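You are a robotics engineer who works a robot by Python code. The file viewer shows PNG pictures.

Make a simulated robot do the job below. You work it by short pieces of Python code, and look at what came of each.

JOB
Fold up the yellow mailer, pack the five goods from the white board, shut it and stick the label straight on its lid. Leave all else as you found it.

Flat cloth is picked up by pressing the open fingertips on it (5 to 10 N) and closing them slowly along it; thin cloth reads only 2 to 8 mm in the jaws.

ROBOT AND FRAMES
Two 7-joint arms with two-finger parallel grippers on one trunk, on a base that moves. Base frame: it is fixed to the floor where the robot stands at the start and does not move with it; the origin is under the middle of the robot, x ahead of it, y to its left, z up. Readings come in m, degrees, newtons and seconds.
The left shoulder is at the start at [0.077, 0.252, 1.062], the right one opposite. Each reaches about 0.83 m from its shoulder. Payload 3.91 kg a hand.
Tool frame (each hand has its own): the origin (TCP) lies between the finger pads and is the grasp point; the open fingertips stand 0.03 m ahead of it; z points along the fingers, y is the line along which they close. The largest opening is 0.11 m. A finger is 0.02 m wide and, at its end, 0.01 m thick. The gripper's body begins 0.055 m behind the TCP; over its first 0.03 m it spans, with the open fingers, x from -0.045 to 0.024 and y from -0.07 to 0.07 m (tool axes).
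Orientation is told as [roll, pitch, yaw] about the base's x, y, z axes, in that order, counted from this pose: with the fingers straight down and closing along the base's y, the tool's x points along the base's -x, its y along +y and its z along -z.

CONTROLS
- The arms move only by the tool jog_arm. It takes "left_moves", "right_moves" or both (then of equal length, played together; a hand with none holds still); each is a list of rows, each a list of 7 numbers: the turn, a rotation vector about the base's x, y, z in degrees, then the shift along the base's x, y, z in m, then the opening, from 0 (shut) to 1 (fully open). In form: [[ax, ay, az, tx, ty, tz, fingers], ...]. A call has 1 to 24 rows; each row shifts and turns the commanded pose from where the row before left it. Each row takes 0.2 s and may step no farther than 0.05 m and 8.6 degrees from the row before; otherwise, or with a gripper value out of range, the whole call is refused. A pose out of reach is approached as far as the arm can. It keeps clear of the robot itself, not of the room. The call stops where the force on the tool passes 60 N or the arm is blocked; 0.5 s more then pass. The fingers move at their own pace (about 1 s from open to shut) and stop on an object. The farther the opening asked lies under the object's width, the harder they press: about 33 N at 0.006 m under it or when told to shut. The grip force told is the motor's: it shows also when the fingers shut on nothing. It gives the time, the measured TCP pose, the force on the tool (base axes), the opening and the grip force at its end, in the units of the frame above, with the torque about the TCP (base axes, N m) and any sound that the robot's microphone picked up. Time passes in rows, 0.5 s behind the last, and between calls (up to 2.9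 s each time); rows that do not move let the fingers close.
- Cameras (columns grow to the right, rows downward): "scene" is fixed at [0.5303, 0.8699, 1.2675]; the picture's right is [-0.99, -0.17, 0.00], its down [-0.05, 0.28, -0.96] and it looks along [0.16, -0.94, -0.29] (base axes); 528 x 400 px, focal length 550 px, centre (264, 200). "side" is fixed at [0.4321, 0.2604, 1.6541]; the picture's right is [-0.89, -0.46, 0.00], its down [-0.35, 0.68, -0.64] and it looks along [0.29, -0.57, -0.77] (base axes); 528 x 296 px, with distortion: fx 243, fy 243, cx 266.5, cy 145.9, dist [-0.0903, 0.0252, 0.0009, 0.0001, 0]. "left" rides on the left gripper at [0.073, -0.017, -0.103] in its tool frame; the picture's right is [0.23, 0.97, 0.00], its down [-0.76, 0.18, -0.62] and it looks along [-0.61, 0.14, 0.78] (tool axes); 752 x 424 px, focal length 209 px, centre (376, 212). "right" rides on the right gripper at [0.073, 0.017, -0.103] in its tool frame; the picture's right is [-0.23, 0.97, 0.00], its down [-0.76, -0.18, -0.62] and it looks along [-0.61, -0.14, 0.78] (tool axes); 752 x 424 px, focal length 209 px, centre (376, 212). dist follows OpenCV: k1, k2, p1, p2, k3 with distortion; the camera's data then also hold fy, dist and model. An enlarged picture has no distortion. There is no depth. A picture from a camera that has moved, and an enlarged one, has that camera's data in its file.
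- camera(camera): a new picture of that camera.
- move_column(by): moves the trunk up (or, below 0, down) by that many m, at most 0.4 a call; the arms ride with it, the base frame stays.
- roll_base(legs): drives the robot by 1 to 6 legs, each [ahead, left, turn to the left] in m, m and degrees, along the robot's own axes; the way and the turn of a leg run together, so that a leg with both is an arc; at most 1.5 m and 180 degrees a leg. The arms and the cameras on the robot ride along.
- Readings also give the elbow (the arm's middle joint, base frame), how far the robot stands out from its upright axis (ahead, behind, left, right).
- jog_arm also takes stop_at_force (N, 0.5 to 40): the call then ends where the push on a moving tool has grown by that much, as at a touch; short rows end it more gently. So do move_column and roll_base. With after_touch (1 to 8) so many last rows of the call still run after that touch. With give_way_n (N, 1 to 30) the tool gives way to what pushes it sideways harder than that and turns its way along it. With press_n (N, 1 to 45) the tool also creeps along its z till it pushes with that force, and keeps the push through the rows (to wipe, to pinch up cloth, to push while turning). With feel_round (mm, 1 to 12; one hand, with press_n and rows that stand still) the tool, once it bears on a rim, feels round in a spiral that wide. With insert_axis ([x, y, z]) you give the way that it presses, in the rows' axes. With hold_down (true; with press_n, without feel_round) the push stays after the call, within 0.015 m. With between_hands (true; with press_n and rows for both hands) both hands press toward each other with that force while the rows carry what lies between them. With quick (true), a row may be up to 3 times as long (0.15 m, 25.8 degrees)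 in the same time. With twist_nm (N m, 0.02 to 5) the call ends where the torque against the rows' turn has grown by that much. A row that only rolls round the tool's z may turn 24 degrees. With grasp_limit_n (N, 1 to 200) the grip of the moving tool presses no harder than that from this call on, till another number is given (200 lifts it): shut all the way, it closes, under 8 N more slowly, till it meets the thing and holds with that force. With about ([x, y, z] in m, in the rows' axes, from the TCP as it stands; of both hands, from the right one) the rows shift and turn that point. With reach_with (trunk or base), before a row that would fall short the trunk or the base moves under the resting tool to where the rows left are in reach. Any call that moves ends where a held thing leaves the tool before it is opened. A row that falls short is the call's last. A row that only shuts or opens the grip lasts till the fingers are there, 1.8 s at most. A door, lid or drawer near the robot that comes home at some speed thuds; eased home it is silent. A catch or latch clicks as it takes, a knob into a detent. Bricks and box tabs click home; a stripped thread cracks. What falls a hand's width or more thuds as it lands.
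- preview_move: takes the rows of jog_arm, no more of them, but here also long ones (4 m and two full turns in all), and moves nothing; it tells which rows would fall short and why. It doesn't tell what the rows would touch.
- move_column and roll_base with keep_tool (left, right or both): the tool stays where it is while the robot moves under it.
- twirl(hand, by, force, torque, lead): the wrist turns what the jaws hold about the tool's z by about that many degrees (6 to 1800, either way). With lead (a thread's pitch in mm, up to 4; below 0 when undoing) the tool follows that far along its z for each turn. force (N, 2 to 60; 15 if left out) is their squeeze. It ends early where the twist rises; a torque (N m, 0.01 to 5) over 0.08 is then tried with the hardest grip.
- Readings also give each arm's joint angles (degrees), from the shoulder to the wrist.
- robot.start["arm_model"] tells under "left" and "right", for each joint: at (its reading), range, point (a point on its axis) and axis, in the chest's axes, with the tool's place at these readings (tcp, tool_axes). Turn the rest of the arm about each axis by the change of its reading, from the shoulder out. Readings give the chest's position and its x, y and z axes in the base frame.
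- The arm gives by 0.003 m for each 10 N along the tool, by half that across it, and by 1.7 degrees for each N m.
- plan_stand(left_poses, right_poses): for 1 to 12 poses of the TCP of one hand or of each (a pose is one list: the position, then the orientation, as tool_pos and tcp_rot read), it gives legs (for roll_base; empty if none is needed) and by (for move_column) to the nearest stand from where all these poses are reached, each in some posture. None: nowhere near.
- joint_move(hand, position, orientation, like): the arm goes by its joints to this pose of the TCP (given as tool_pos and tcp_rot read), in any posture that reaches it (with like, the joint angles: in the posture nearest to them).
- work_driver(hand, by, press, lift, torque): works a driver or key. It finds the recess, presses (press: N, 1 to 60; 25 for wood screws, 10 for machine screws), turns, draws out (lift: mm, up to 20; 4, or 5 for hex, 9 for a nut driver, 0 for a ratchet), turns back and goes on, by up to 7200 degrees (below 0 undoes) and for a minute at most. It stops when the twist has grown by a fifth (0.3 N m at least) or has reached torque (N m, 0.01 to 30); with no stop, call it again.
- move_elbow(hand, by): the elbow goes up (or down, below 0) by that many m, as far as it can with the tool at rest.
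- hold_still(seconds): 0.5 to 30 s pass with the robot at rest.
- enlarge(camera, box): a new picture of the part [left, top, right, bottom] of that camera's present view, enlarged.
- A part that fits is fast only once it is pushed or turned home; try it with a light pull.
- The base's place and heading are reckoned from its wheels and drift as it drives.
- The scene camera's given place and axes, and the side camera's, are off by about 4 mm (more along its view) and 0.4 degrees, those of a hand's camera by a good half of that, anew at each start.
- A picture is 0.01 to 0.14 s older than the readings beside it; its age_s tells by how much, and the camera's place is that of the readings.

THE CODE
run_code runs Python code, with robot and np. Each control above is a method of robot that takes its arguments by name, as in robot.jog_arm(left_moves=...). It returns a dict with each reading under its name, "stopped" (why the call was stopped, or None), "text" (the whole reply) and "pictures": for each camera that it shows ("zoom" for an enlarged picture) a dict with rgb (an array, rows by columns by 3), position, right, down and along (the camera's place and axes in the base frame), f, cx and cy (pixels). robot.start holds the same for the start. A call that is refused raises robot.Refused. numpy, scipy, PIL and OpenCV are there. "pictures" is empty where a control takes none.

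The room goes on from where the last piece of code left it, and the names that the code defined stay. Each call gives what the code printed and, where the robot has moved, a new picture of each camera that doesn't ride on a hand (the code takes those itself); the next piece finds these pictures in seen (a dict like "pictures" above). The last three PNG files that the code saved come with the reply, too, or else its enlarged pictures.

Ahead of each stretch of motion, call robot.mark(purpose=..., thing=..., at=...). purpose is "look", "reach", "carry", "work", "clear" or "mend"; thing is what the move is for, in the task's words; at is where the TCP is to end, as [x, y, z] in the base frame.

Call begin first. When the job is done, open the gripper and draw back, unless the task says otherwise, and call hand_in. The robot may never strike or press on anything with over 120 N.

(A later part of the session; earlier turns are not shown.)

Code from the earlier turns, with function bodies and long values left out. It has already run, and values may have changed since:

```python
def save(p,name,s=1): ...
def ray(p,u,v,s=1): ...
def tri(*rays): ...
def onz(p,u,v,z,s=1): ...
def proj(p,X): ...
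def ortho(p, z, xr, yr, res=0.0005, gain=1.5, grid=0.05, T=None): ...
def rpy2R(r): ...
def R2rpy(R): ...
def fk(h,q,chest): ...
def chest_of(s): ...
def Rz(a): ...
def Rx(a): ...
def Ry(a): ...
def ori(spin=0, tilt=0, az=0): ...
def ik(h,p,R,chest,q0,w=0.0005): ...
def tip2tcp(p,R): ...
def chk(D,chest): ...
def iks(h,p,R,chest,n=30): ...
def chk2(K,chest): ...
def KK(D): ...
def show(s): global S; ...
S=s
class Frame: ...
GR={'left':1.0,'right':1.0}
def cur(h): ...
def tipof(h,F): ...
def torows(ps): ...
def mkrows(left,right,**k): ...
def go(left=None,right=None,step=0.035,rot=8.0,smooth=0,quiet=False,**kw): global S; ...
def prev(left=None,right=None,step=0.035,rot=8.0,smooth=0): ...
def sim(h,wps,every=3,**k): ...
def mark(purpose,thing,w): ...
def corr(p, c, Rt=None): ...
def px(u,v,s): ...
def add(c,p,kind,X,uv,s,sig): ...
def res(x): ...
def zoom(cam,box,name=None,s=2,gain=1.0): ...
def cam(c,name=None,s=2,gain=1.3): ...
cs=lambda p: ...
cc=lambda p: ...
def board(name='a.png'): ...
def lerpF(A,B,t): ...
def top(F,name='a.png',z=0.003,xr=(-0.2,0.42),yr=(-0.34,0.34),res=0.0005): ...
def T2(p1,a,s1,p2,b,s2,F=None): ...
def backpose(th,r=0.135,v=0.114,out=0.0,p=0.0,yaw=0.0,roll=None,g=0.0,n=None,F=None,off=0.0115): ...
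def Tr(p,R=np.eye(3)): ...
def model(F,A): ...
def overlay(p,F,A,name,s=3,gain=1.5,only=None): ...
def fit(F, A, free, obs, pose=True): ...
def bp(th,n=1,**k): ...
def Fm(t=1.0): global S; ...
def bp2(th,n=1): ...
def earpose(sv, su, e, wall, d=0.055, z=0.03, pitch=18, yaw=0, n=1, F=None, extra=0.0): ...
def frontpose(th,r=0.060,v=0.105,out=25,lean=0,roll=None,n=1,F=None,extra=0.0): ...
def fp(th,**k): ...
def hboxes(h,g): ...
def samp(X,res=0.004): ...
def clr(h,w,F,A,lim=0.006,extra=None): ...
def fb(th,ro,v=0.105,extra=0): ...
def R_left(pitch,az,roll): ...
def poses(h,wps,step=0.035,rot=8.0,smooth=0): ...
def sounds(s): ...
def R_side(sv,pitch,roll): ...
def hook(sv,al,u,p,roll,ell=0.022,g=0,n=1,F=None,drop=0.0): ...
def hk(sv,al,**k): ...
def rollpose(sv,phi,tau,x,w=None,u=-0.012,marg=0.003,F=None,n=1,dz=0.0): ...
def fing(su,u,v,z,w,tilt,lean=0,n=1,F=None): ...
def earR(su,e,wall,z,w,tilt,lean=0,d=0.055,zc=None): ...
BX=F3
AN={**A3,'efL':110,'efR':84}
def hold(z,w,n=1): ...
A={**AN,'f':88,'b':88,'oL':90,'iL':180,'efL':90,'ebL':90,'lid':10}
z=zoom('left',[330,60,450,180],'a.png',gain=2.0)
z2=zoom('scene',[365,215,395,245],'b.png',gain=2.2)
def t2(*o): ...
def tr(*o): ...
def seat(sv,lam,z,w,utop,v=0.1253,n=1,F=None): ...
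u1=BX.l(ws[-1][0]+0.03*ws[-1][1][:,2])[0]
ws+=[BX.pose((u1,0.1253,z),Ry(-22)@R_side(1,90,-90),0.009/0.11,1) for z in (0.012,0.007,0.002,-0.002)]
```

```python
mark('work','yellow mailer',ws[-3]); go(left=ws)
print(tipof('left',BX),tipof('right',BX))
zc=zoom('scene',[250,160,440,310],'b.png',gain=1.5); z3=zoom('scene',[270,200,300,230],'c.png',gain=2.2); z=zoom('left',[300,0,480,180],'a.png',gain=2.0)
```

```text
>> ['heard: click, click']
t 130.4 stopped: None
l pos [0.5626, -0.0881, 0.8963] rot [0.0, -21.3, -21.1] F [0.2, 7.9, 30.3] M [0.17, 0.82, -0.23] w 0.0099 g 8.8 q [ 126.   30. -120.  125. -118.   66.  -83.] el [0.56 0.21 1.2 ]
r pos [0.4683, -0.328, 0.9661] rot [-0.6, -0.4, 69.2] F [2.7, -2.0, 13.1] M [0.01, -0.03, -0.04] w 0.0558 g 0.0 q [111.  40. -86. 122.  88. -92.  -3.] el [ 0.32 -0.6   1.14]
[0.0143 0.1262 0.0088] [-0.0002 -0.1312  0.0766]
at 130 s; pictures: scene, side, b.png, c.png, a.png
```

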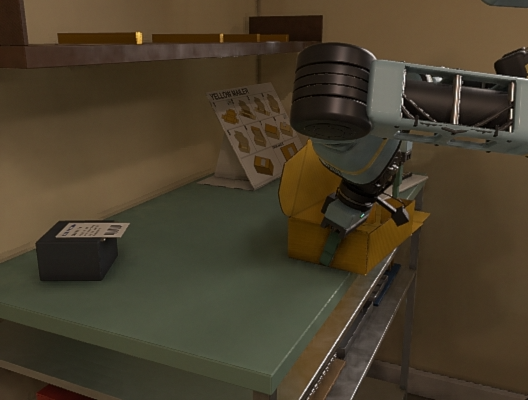

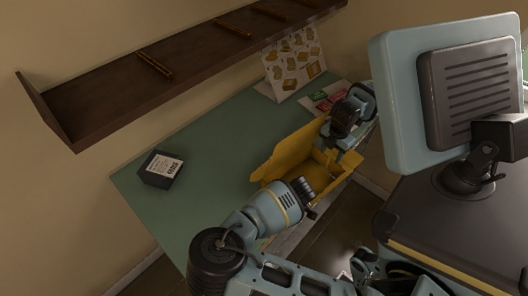

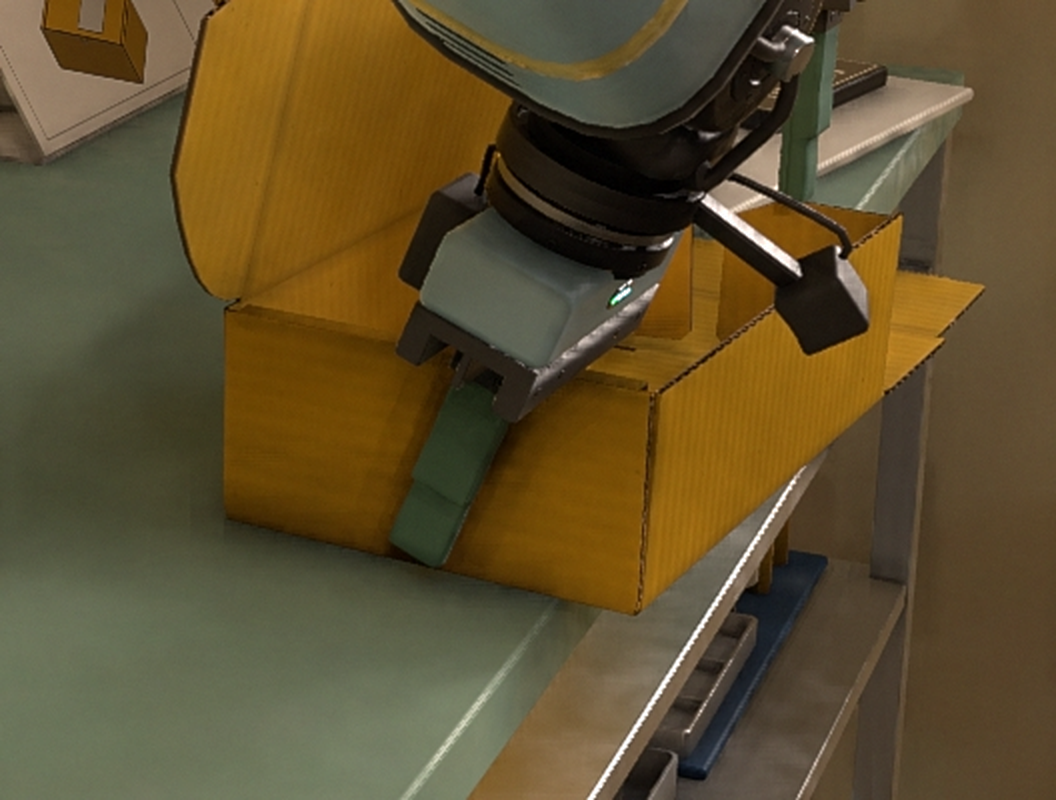

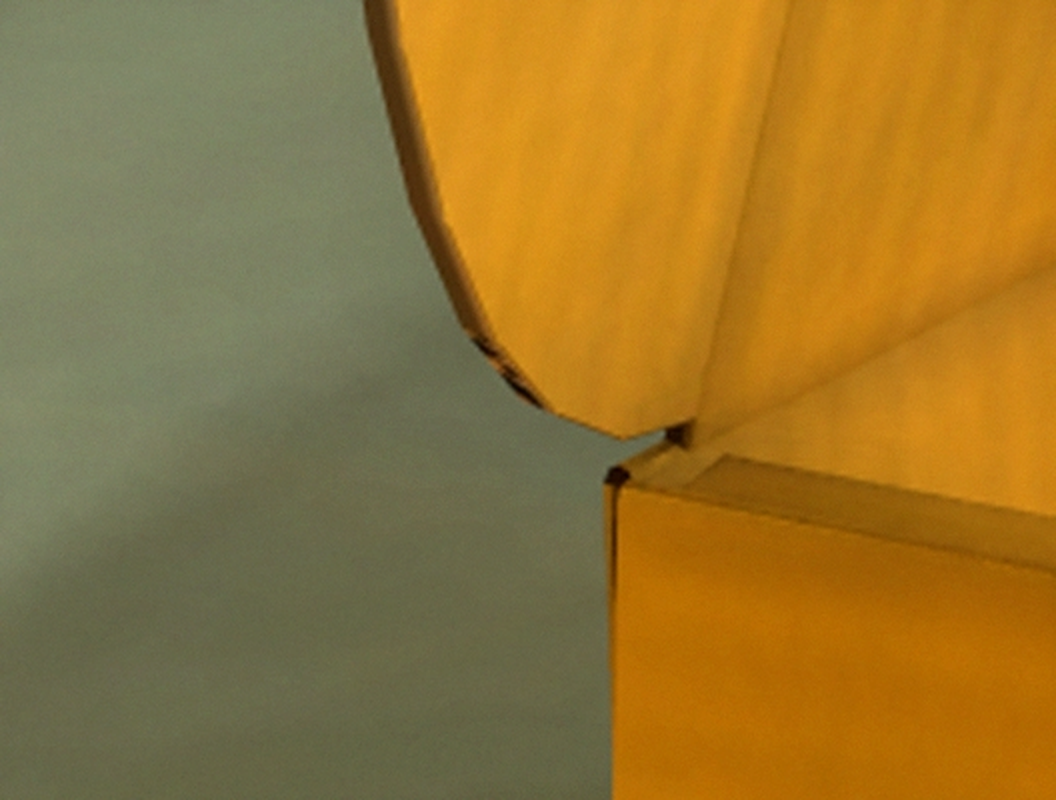

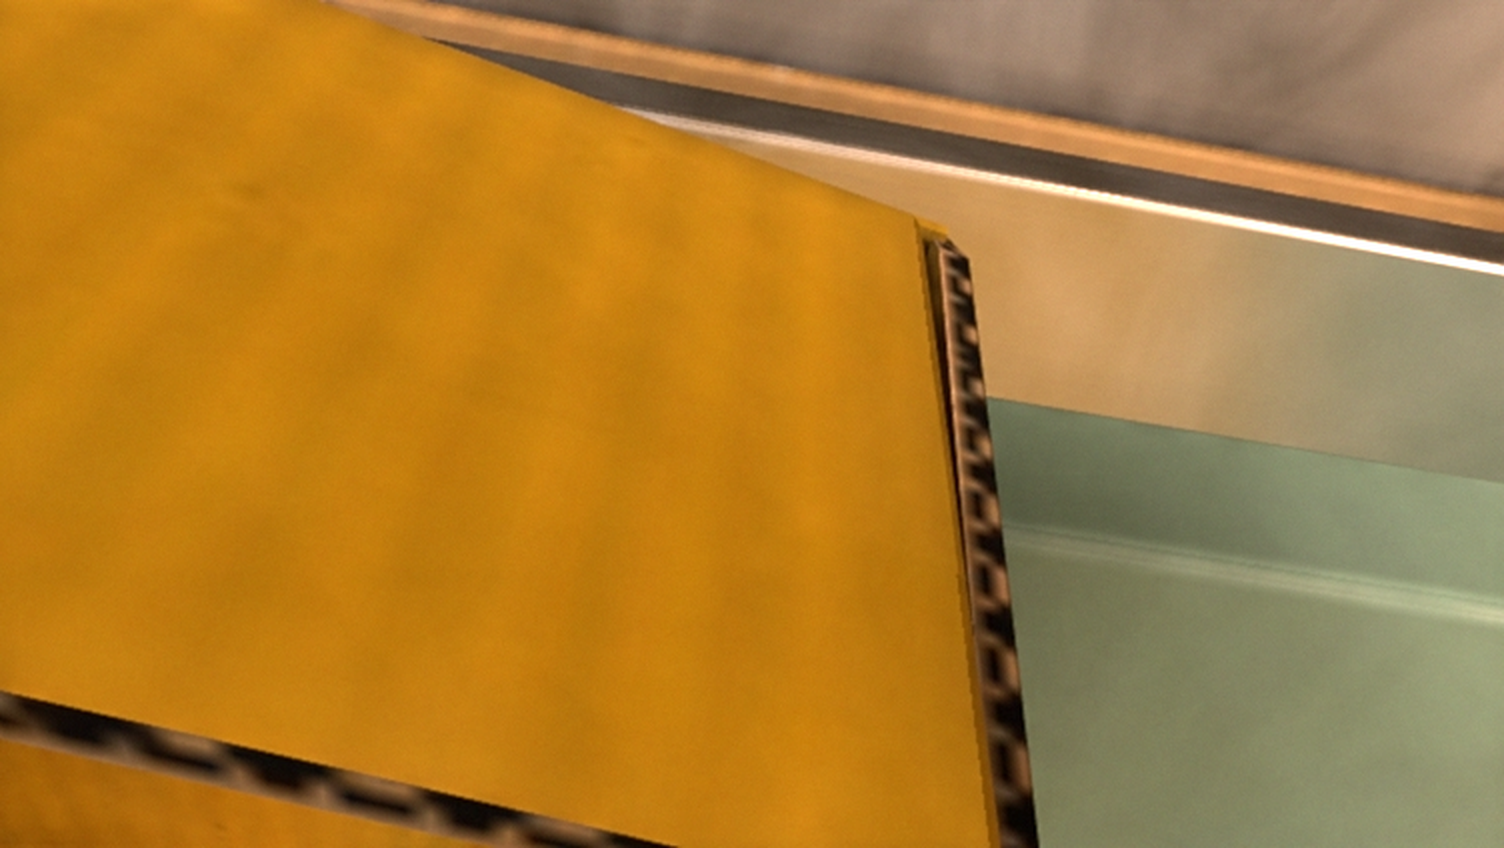

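```python
zs=zoom('side',[230,120,370,260],None,gain=1.5); cr=cam('right',None)
A={**AN,'f':88,'b':88,'oL':90,'iL':180,'efL':90,'ebL':90,'lid':10}
obs=[(zc,2,'oL',0,(226,518)),(zc,2,'oL',3,(636,612)),(zc,2,'oL',1,(226,312)),(zc,2,'oL',2,(650,393)),(zc,2,'f',2,(900,215)),(zc,2,'f',3,(886,391)),(zc,2,'iR',2,(984,285)),(zc,2,'oR',2,(944,340))]
F3,A3=fit(BX,A,['f'],obs)
overlay(zc,F3,A3,'b.png',s=2); overlay(cr,F3,A3,'c.png',s=2,gain=1.4); overlay(zs,F3,A3,'a.png',s=2)
print(tipof('left',F3),tipof('right',F3))
```

```text
res mm [ 0.4 -1.   0.5  0.2  1.2 -0.4 -0.2 -0.1  0.2 -1.2 -3.   1.7  0.7  1.5  0.1  0.3]
pose [ 0.5589 -0.061   0.    ] -8.0 {'f': 87.8}
[-0.      0.1267  0.0088] [-0.0014 -0.1312  0.0766]
at 130 s; pictures: b.png, c.png, a.png
```

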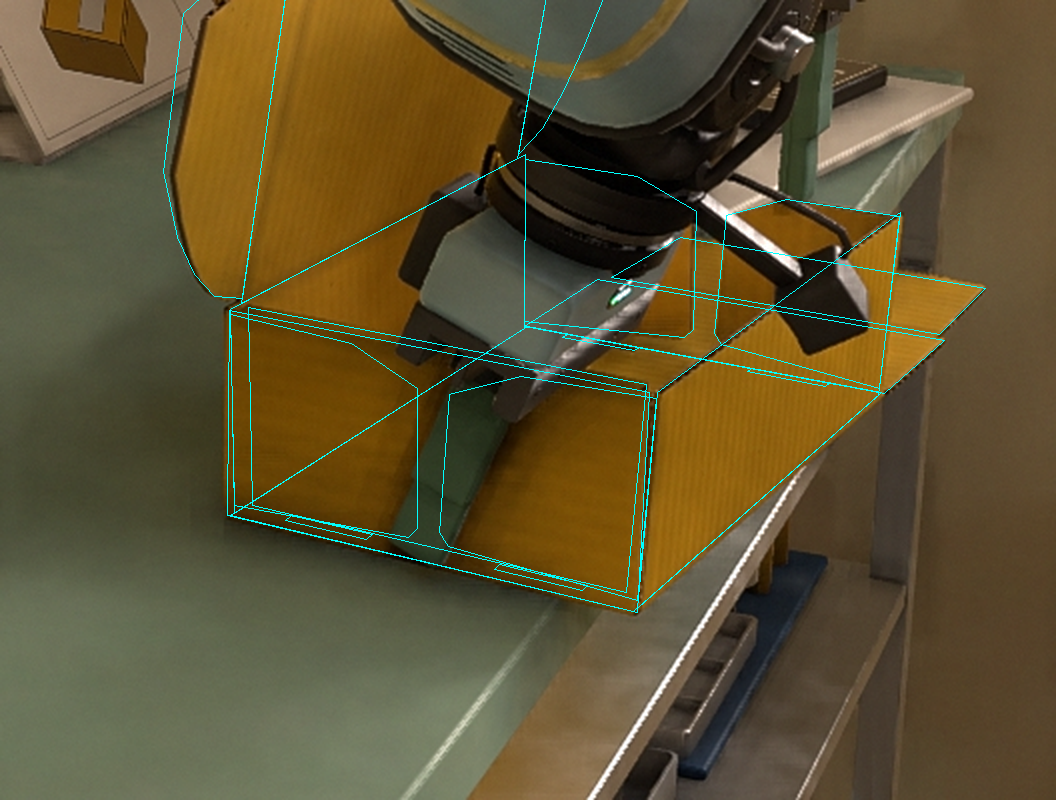

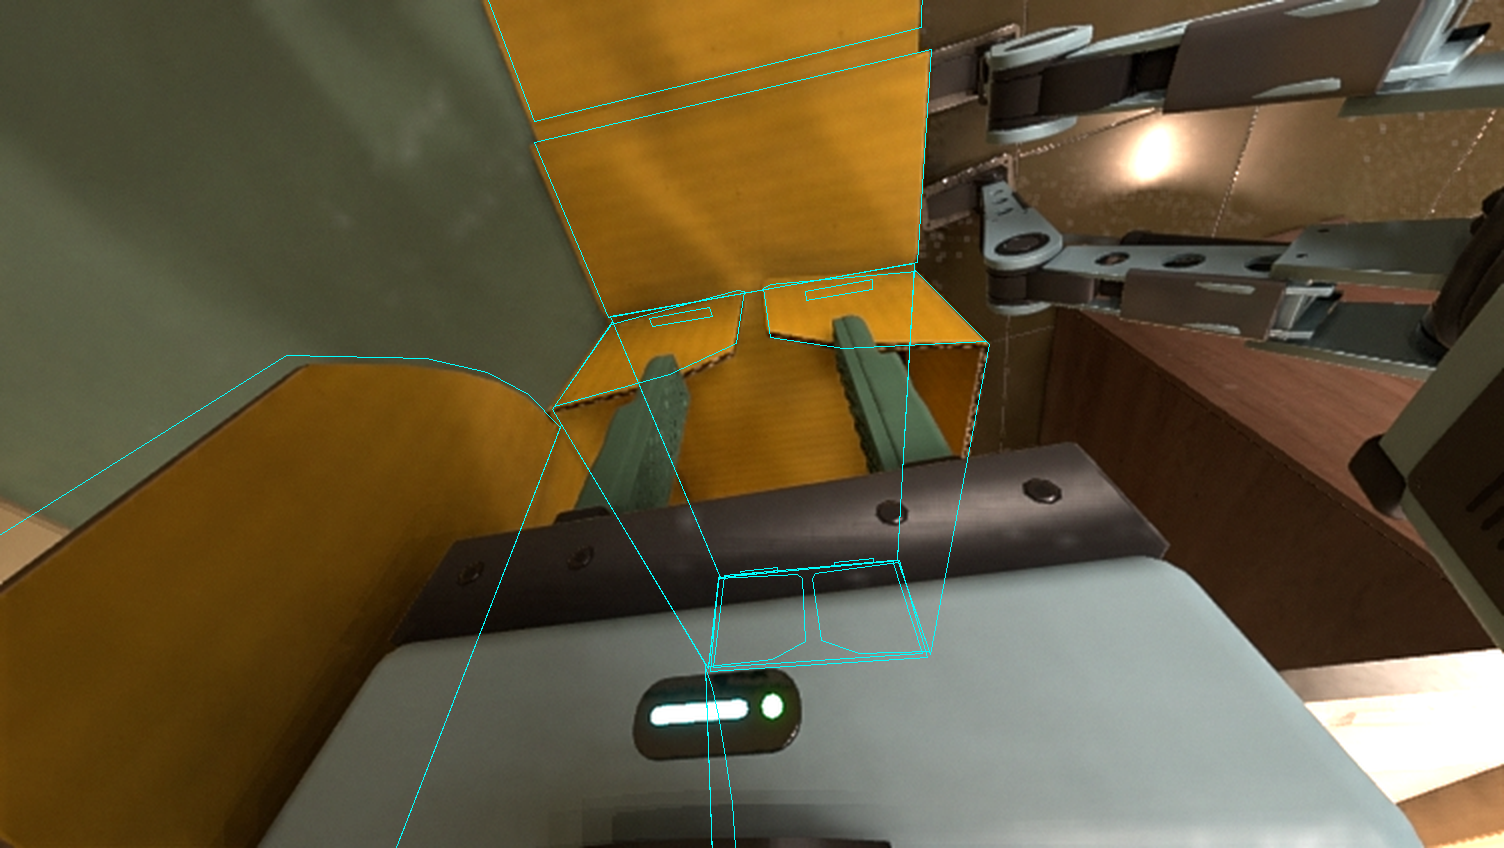

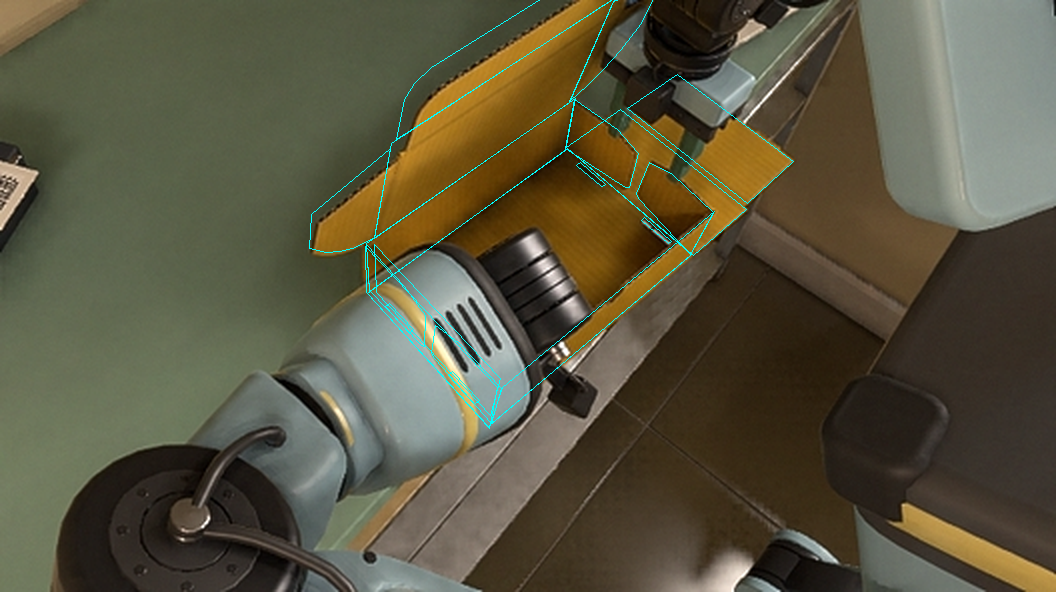

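```python
BX=F3; AN={**A3,'lid':3,'f':86,'b':86}
wl=[BX.pose((0.0,0.126,0.011),Ry(-21.5)@R_side(1,90,-90),0.022/0.11,2),BX.pose((0.043,0.126,0.028),R_side(1,90,-90),0.022/0.11,4),BX.pose((0.043,0.126,0.028),R_side(1,90,-90),0,2)]
print([clr('left',w,BX,AN,0.004) for w in wl]); sim('left',wl)
def hkR(al,ell=0.026,drop=0.0): return hook(-1,al,np.interp(al,[0,20,88],[-0.045,-0.04,0.008]),np.interp(al,[0,45,88],[45,54,72]),-90,ell=ell,drop=drop)
h0=hkR(0,drop=0.007)
ap=h0[0]-0.04*h0[1][:,2]
wr=[BX.pose((0,-0.133,0.095),ori(90,0,0),GR['right'],1),BX.pose((-0.03,-0.19,0.10),ori(62,14,90),0.25,None),BX.pose((-0.045,-0.27,0.065),ori(30,30,90),0.0,None),(ap,h0[1],0,None),(h0[0],h0[1],0,2)]
for p,R,g in poses('right',wr,smooth=1): print(BX.l(p+0.03*R[:,2]),clr('right',(p,R,g),BX,AN,0.008))
AL=[5,11,17,23,29,35,41,47,53,59,65,71,77,83]
wk=[hkR(a) for a in AL]
for w,a in zip(wk,AL): print(a,BX.l(w[0]+0.03*w[1][:,2]),clr('right',w,BX,{**AN,'oR':a*0.9,'iR':a*0.2},0.008))
sim('right',wr+wk,every=4)
```

```text
['body/efL 3, body/oL -0, body/iL -0', 'sbox/lid -5, wrist/lid -4, wrist/flap -4, sbox/wL -5, wrist/wL -4', 'tip+/ebL -0, root+/ebL -0, tip-/ebL -3, root-/ebL -3, sbox/lid -5, wrist/lid -4, wrist/flap -4, sbox/wL -5, wrist/wL -4, tip+/oL -3, root+/oL -3, tip-/oL 0, root-/oL 0, tip+/iL 3, root+/iL 3, tip-/iL -6, root-/iL -6']
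0 [ 126.   30. -120.  125. -119.   66.  -83.] e 0.000 0.0 el [0.48 0.35 0.35] wr [0.5  0.07 0.21]
3 [ 127.   30. -118.  120. -109.   64.  -94.] e 0.000 0.0 el [0.48 0.35 0.35] wr [0.53 0.07 0.23]
6 [ 125.   26. -112.   99.  -83.   71. -117.] e 0.000 0.0 el [0.49 0.32 0.34] wr [0.62 0.06 0.25]
8 [ 125.   26. -112.   99.  -83.   71. -117.] e 0.000 0.0 el [0.49 0.32 0.34] wr [0.62 0.06 0.25]
[-0.0014 -0.1312  0.0766] tip+/efR -2, tip-/ebR -2
[-0.0023 -0.1366  0.0907] 
[-0.0078 -0.1472  0.0961] 
[-0.0155 -0.1615  0.0973] 
[-0.0228 -0.1757  0.0986] 
[-0.0289 -0.1904  0.0978] 
[-0.0334 -0.206   0.0928] 
[-0.0366 -0.2219  0.0857] 
[-0.0396 -0.2379  0.0788] 
[-0.0424 -0.2539  0.0718] 
[-0.0443 -0.2677  0.0632] 
[-0.0453 -0.277   0.051 ] 
[-0.0455 -0.284   0.0371] 
[-0.0455 -0.2911  0.0233] 
[-0.0453 -0.2983  0.0095] 
[-0.045  -0.2999 -0.004 ] tip+/iR 3
[-0.045  -0.2913 -0.0183] tip+/iR 4
[-0.045  -0.2772 -0.0325] tip+/iR 8, root+/iR -2
5 [-0.0437 -0.2772 -0.0116] tip+/iR 1, root+/iR -4
11 [-0.0422 -0.2755  0.0048] tip+/iR 1, root+/iR -3
17 [-0.0408 -0.2721  0.021 ] tip+/iR 1, root+/iR -3
23 [-0.0379 -0.2671  0.0366] tip+/iR 1, root+/iR -3
29 [-0.0336 -0.2604  0.0516] tip+/iR 0, root+/iR -3
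35 [-0.0294 -0.2522  0.0658] tip+/iR 0, root+/iR -3
41 [-0.0252 -0.2425  0.079 ] tip+/iR 0, root+/iR -2
47 [-0.0209 -0.2317  0.091 ] tip+/iR -0, root+/iR -2
53 [-0.0167 -0.2201  0.1017] tip+/iR -1, root+/iR -2
59 [-0.0125 -0.2074  0.111 ] tip+/iR -2, root+/iR -2, tip-/iR 7
65 [-0.0082 -0.1949  0.1183] tip+/iR -3, root+/iR -2, tip-/iR 7
71 [-0.004  -0.1821  0.1241] tip+/iR -3, root+/iR -1, tip-/iR 6
77 [ 0.0002 -0.1688  0.1286] tip+/iR -3, root+/iR -1, tip-/iR 6
83 [ 0.0045 -0.1551  0.1316] tip+/iR -3, root+/iR 0, tip-/iR 5
0 [111.  40. -86. 122.  88. -92.  -3.] e 0.000 0.0 el [ 0.46 -0.49  0.28] wr [ 0.54 -0.19  0.3 ]
4 [109.  56. -81. 131.  93. -85.  14.] e 0.000 0.0 el [ 0.4  -0.56  0.28] wr [ 0.51 -0.27  0.31]
8 [102.  78. -80. 135.  98. -69.  20.] e 0.000 0.0 el [ 0.29 -0.62  0.28] wr [ 0.48 -0.38  0.28]
12 [ 94.  91. -87. 129. 110. -53.  16.] e 0.000 0.0 el [ 0.21 -0.63  0.29] wr [ 0.46 -0.46  0.22]
16 [ 88.  90. -95. 121. 123. -41.  11.] e 0.000 0.0 el [ 0.22 -0.63  0.28] wr [ 0.45 -0.5   0.14]
20 [ 92.  90. -91. 127. 114. -46.  27.] e 0.000 0.0 el [ 0.22 -0.63  0.29] wr [ 0.46 -0.47  0.19]
24 [100.  85. -84. 131. 109. -56.  46.] e 0.000 0.0 el [ 0.25 -0.63  0.29] wr [ 0.48 -0.43  0.26]
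28 [109.  70. -81. 130. 102. -69.  66.] e 0.000 0.0 el [ 0.33 -0.6   0.29] wr [ 0.51 -0.35  0.31]
31 [114.  58. -82. 126.  99. -77.  77.] e 0.000 0.0 el [ 0.39 -0.56  0.3 ] wr [ 0.53 -0.29  0.34]
at 130 s; pictures: none, as the robot has not moved
```

```python
def hkR(al,drop=0.0): return hook(-1,al,np.interp(al,[0,20,88],[-0.045,-0.043,-0.012]),np.interp(al,[0,45,88],[45,54,72]),-90,ell=np.interp(al,[0,50,70],[0.017,0.018,0.023]),drop=drop)
h0=hkR(0,drop=0.010); ap=h0[0]-0.036*h0[1][:,2]
wr=[BX.pose((0,-0.133,0.095),ori(90,0,0),GR['right'],1),BX.pose((-0.03,-0.19,0.10),ori(62,14,90),0.25,None),BX.pose((-0.045,-0.275,0.065),ori(30,30,90),0.0,None),(ap,h0[1],0,None),(h0[0],h0[1],0,2)]
print([c for c in [clr('right',w,BX,AN,0.008) for w in poses('right',wr,smooth=1)] if c])
prev(right=wr+[hkR(a) for a in (10,30,50,70)])
COMP={'left':True}
mark('reach','yellow mailer',wl[-1]); go(left=wl); COMP={}
print(tipof('left',BX),tipof('right',BX))
zc=zoom('scene',[250,160,440,310],None); overlay(zc,BX,AN,'b.png',s=2)
```

```text
['tip+/efR -2, tip-/ebR -2', 'tip+/iR 7', 'tip+/iR 7', 'tip+/iR 7, root+/iR 1']
rows 24 every row is in reach
  >> ['the left wrist leant on something, up to 8 N']
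t 133.3 stopped: None
l pos [0.612, -0.1114, 0.9207] rot [0.7, -0.8, -24.3] F [0.7, -1.8, 0.3] M [0.02, -0.02, -0.48] w 0.0096 g 32.9 q [ 126.   25. -114.  100.  -83.   70. -117.] el [0.56 0.18 1.21]
r pos [0.4684, -0.3281, 0.9656] rot [-0.5, -0.2, 69.4] F [-1.7, -1.4, 12.1] M [-0.05, -0.09, -0.01] w 0.0557 g 0.1 q [110.  40. -86. 121.  87. -92.  -3.] el [ 0.31 -0.6   1.14]
[0.0441 0.1249 0.0312] [-0.0013 -0.1313  0.0761]
at 133 s; pictures: scene, side, b.png
```

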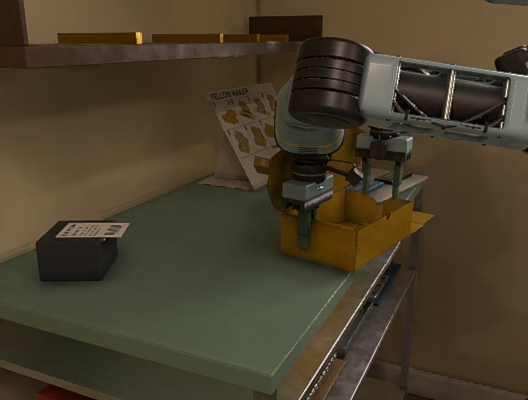

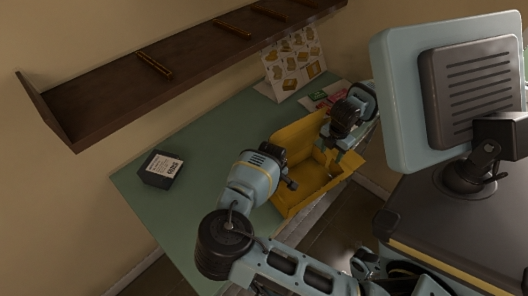

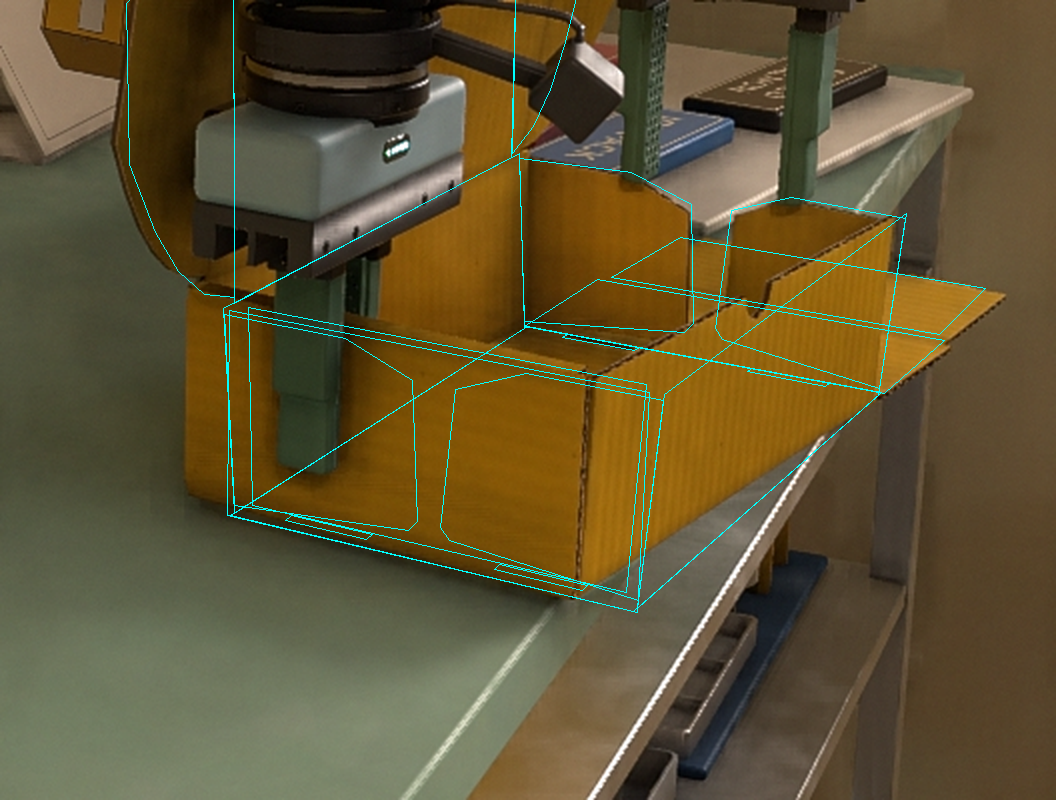

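```python
zs=zoom('side',[230,100,390,240],None,gain=1.5); zc=zoom('scene',[240,110,450,290],None); cl=cam('left',None); cr=cam('right',None)
save(np.clip(zs['rgb']*1.5,0,255).astype(np.uint8),'a.png',2); save(np.clip(zc['rgb']*1.6,0,255).astype(np.uint8),'b.png',2); save(np.clip(cr['rgb']*1.4,0,255).astype(np.uint8),'c.png',2)
```

```text
at 133 s; pictures: a.png, b.png, c.png
```

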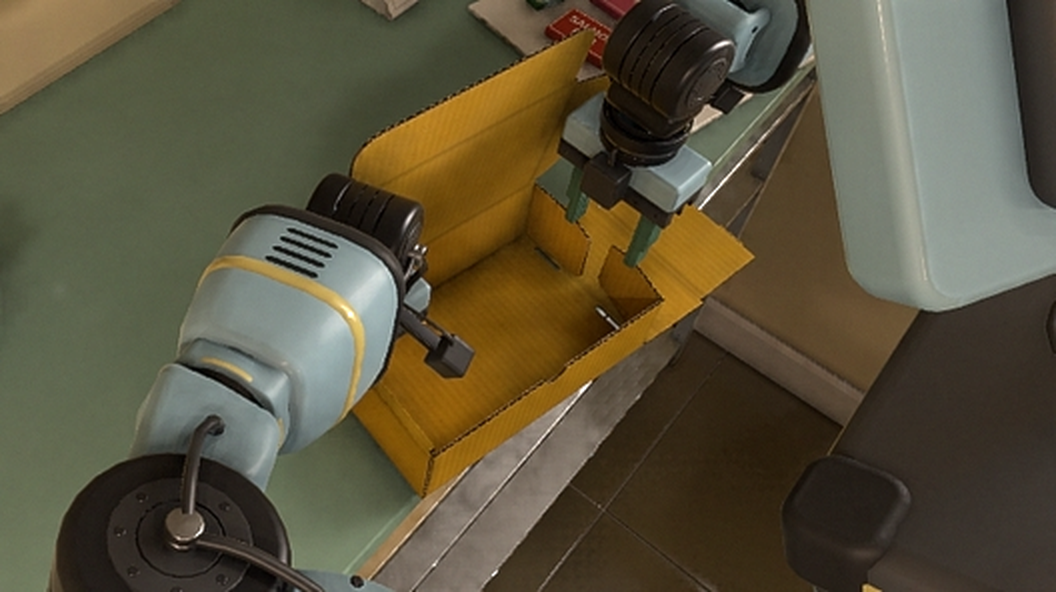

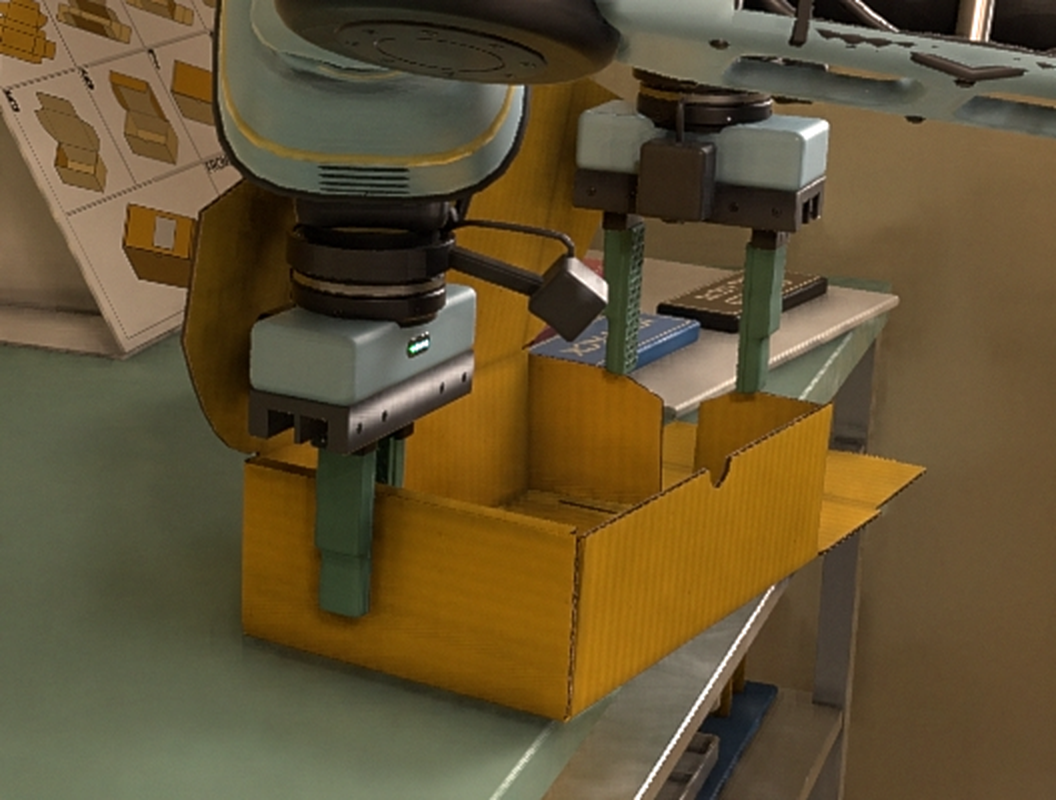

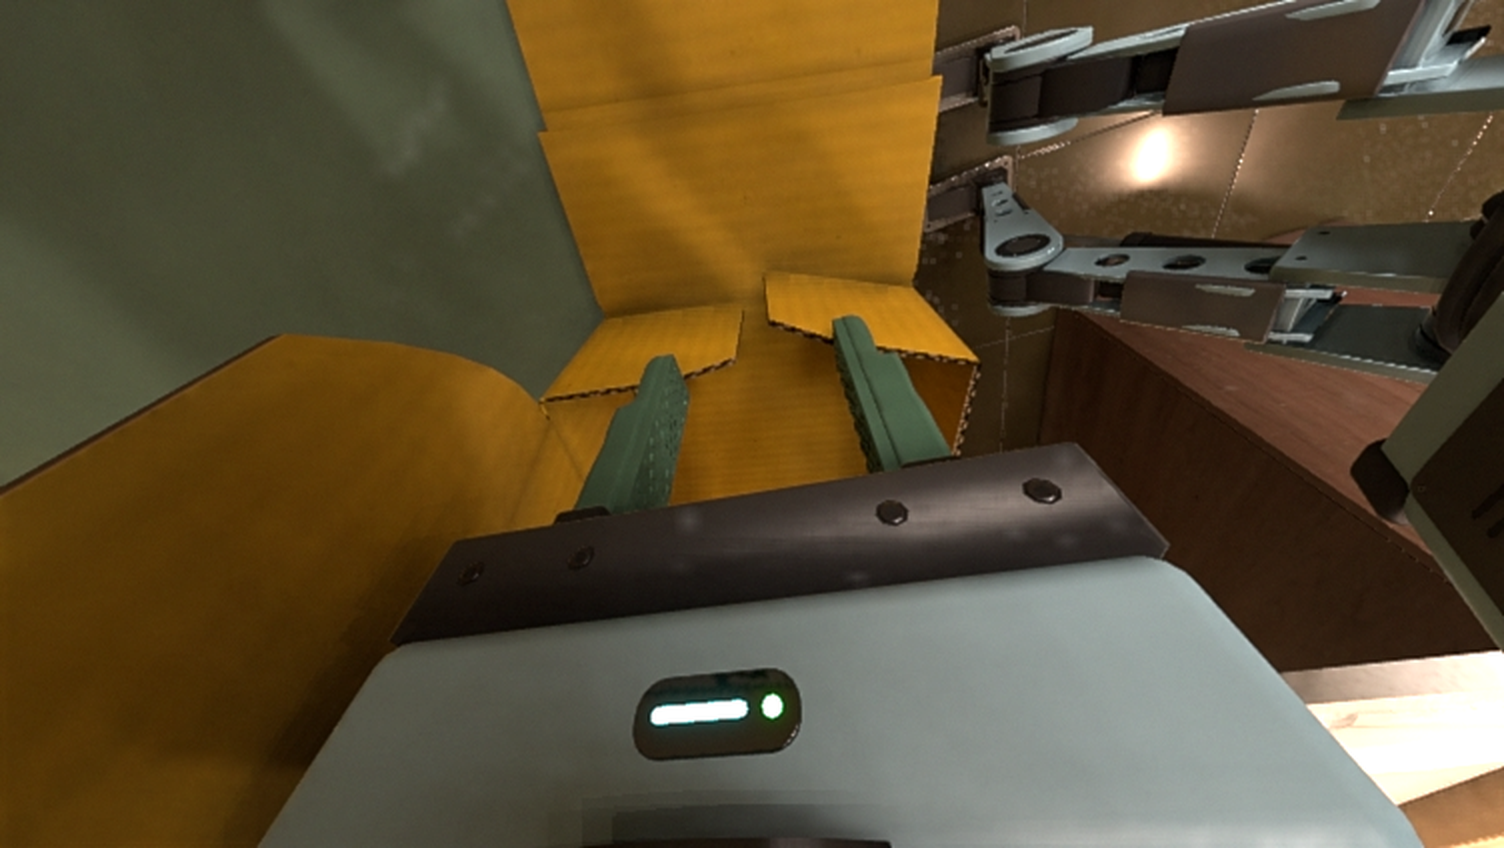

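```python
obs=[(zc,2,'oL',0,(244,634)),(zc,2,'oL',3,(566,720)),(zc,2,'oL',1,(245,461)),(zc,2,'oL',2,(577,537)),(zc,2,'f',2,(831,404)),(zc,2,'f',3,(817,557)),(zc,2,'iR',2,(926,467)),(zc,2,'oR',2,(878,511)),(zc,2,'b',2,(527,349)),
(zc,2,'wL',4,(184,338)),(zc,2,'wL',5,(200,213)),(zs,2,'oL',3,(422,497)),(zs,2,'f',2,(663,299)),(zs,2,'iR',2,(754,257)),(zs,2,'b',2,(535,184)),(zs,2,'flap',4,(572,34)),(zs,2,'flap',3,(371,138)),
(cr,2,'oR',1,(940,76)),(cr,2,'oR',2,(537,132))][:-2]
F3,A3=fit(BX,AN,['f','b','lid','wL','flap'],obs)
overlay(zc,F3,A3,'b.png',s=2); overlay(cr,F3,A3,'c.png',s=2,gain=1.4); overlay(zs,F3,A3,'a.png',s=2)
print(tipof('left',F3),tipof('right',F3))
```

```text
res mm [ 0.2  1.5 -0.4  2.6  0.3  3.6 -1.3  2.8 -0.4 -1.1 -2.5 -1.3 -0.5  0.9  0.5  0.   2.8 -0.1 -4.7  1.1  1.7  2.7  1.5  0.5  1.  -0.2  0.8 -0.8  1.9 -2.8 -0.4
 -0.2  0.6  0.1]
pose [ 0.5701 -0.0626  0.    ] -12.34 {'f': 87.6, 'b': 89.9, 'lid': 17.1, 'wL': -16.7, 'flap': -32.3}
[0.0233 0.127  0.0312] [-0.0026 -0.132   0.0761]
at 133 s; pictures: b.png, c.png, a.png
```

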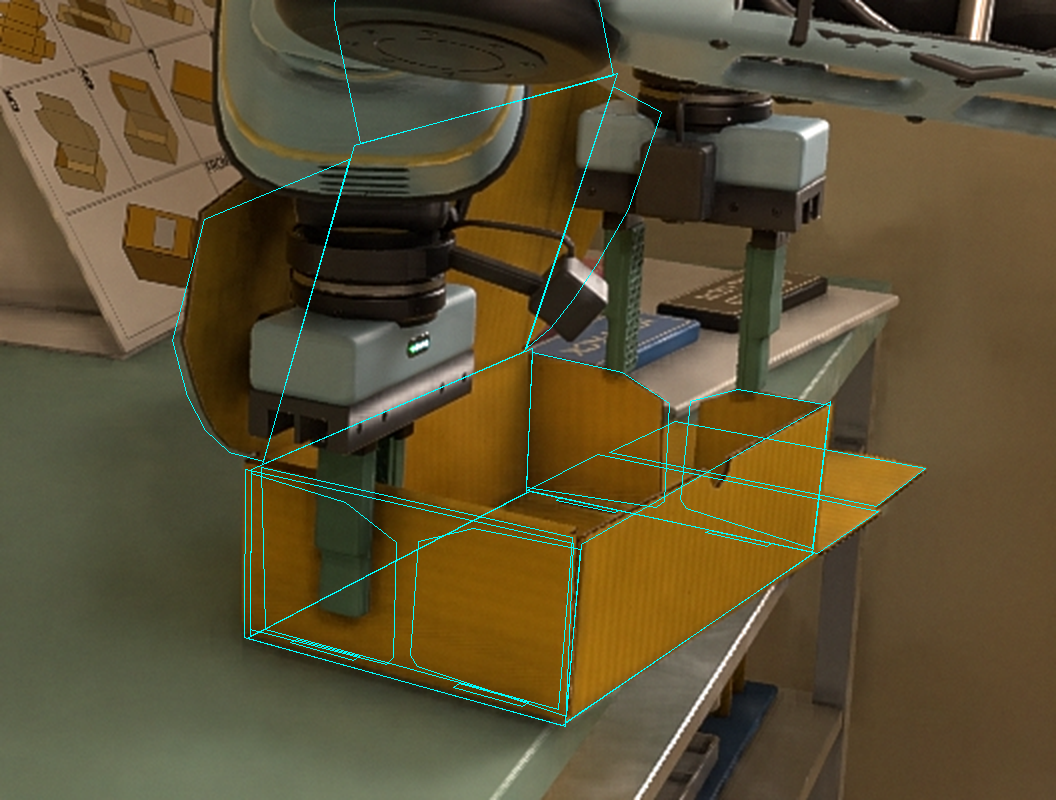

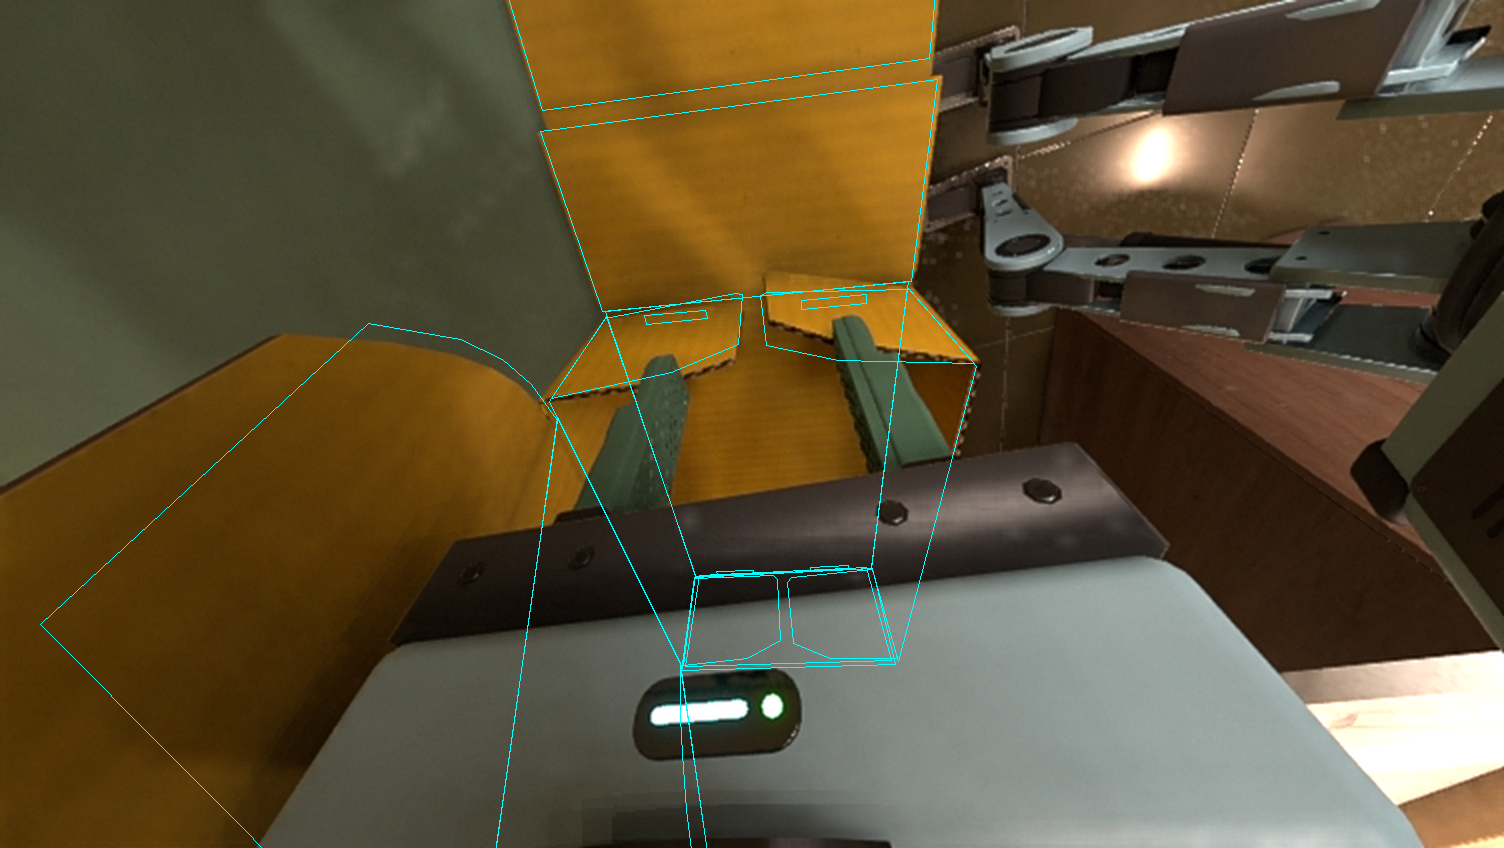

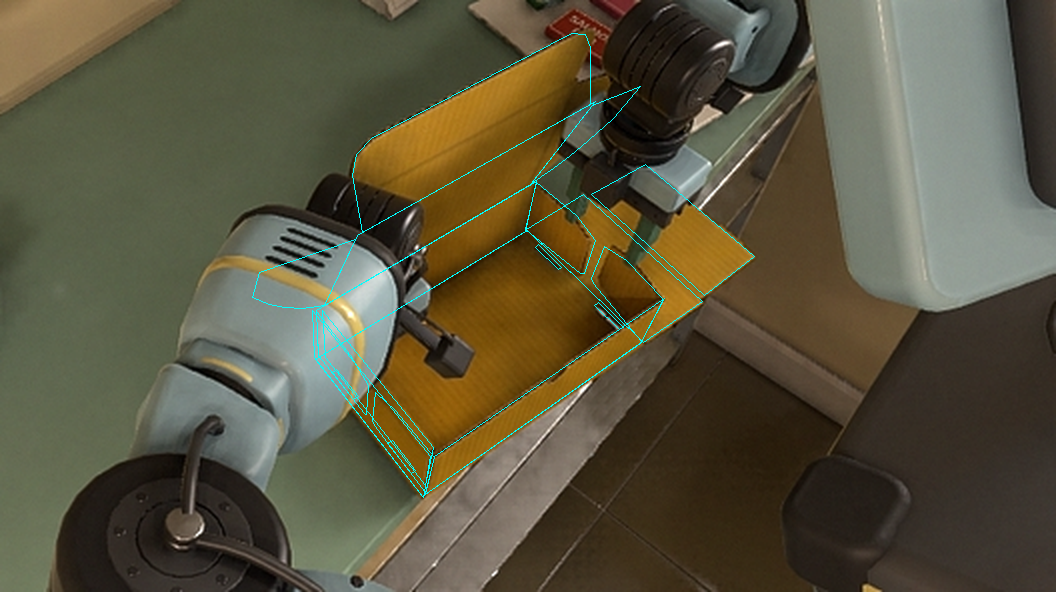

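```python
BX=F3; AN={**A3,'lid':7,'flap':-3,'wL':-3}
Rl=Ry(6.5)@R_side(1,90,-90)
wl=[BX.pose((0.0233,0.1268,0.0305),Rz(2)@R_side(1,90,-90),0.0088/0.11,1),BX.pose((0.0205,0.1268,0.029),Rl,0.0088/0.11,3),BX.pose((0.0205,0.1268,0.029),Rl,0,1),BX.pose((0.0205,0.1268,0.026),Rl,0,1)]
mark('work','yellow mailer',wl[-1]); go(left=wl)
print(tipof('left',BX),tipof('right',BX))
zs=zoom('side',[230,100,390,240],None,gain=1.5); zc=zoom('scene',[240,110,450,290],None); cr=cam('right',None)
A={**AN,'lid':0}
overlay(zc,BX,A,'b.png',s=2); overlay(cr,BX,A,'c.png',s=2,gain=1.4); overlay(zs,BX,A,'a.png',s=2)
```

```text
>> ['the left wrist leant on something, up to 6 N']
t 135.3 stopped: None
l pos [0.6134, -0.1116, 0.9155] rot [-0.1, 6.5, -27.5] F [0.5, 2.9, 8.8] M [0.23, 0.21, -0.27] w 0.009 g 33.2 q [ 124.   23. -112.   93.  -76.   75. -127.] el [0.57 0.16 1.2 ]
r pos [0.4676, -0.3274, 0.9644] rot [-0.4, -0.2, 69.4] F [1.4, -0.7, 11.4] M [-0.03, -0.11, -0.01] w 0.0561 g 0.1 q [110.  40. -86. 121.  87. -92.  -3.] el [ 0.31 -0.6   1.14]
[0.0209 0.127  0.0262] [-0.0037 -0.1317  0.0749]
at 135 s; pictures: scene, side, b.png, c.png, a.png
```

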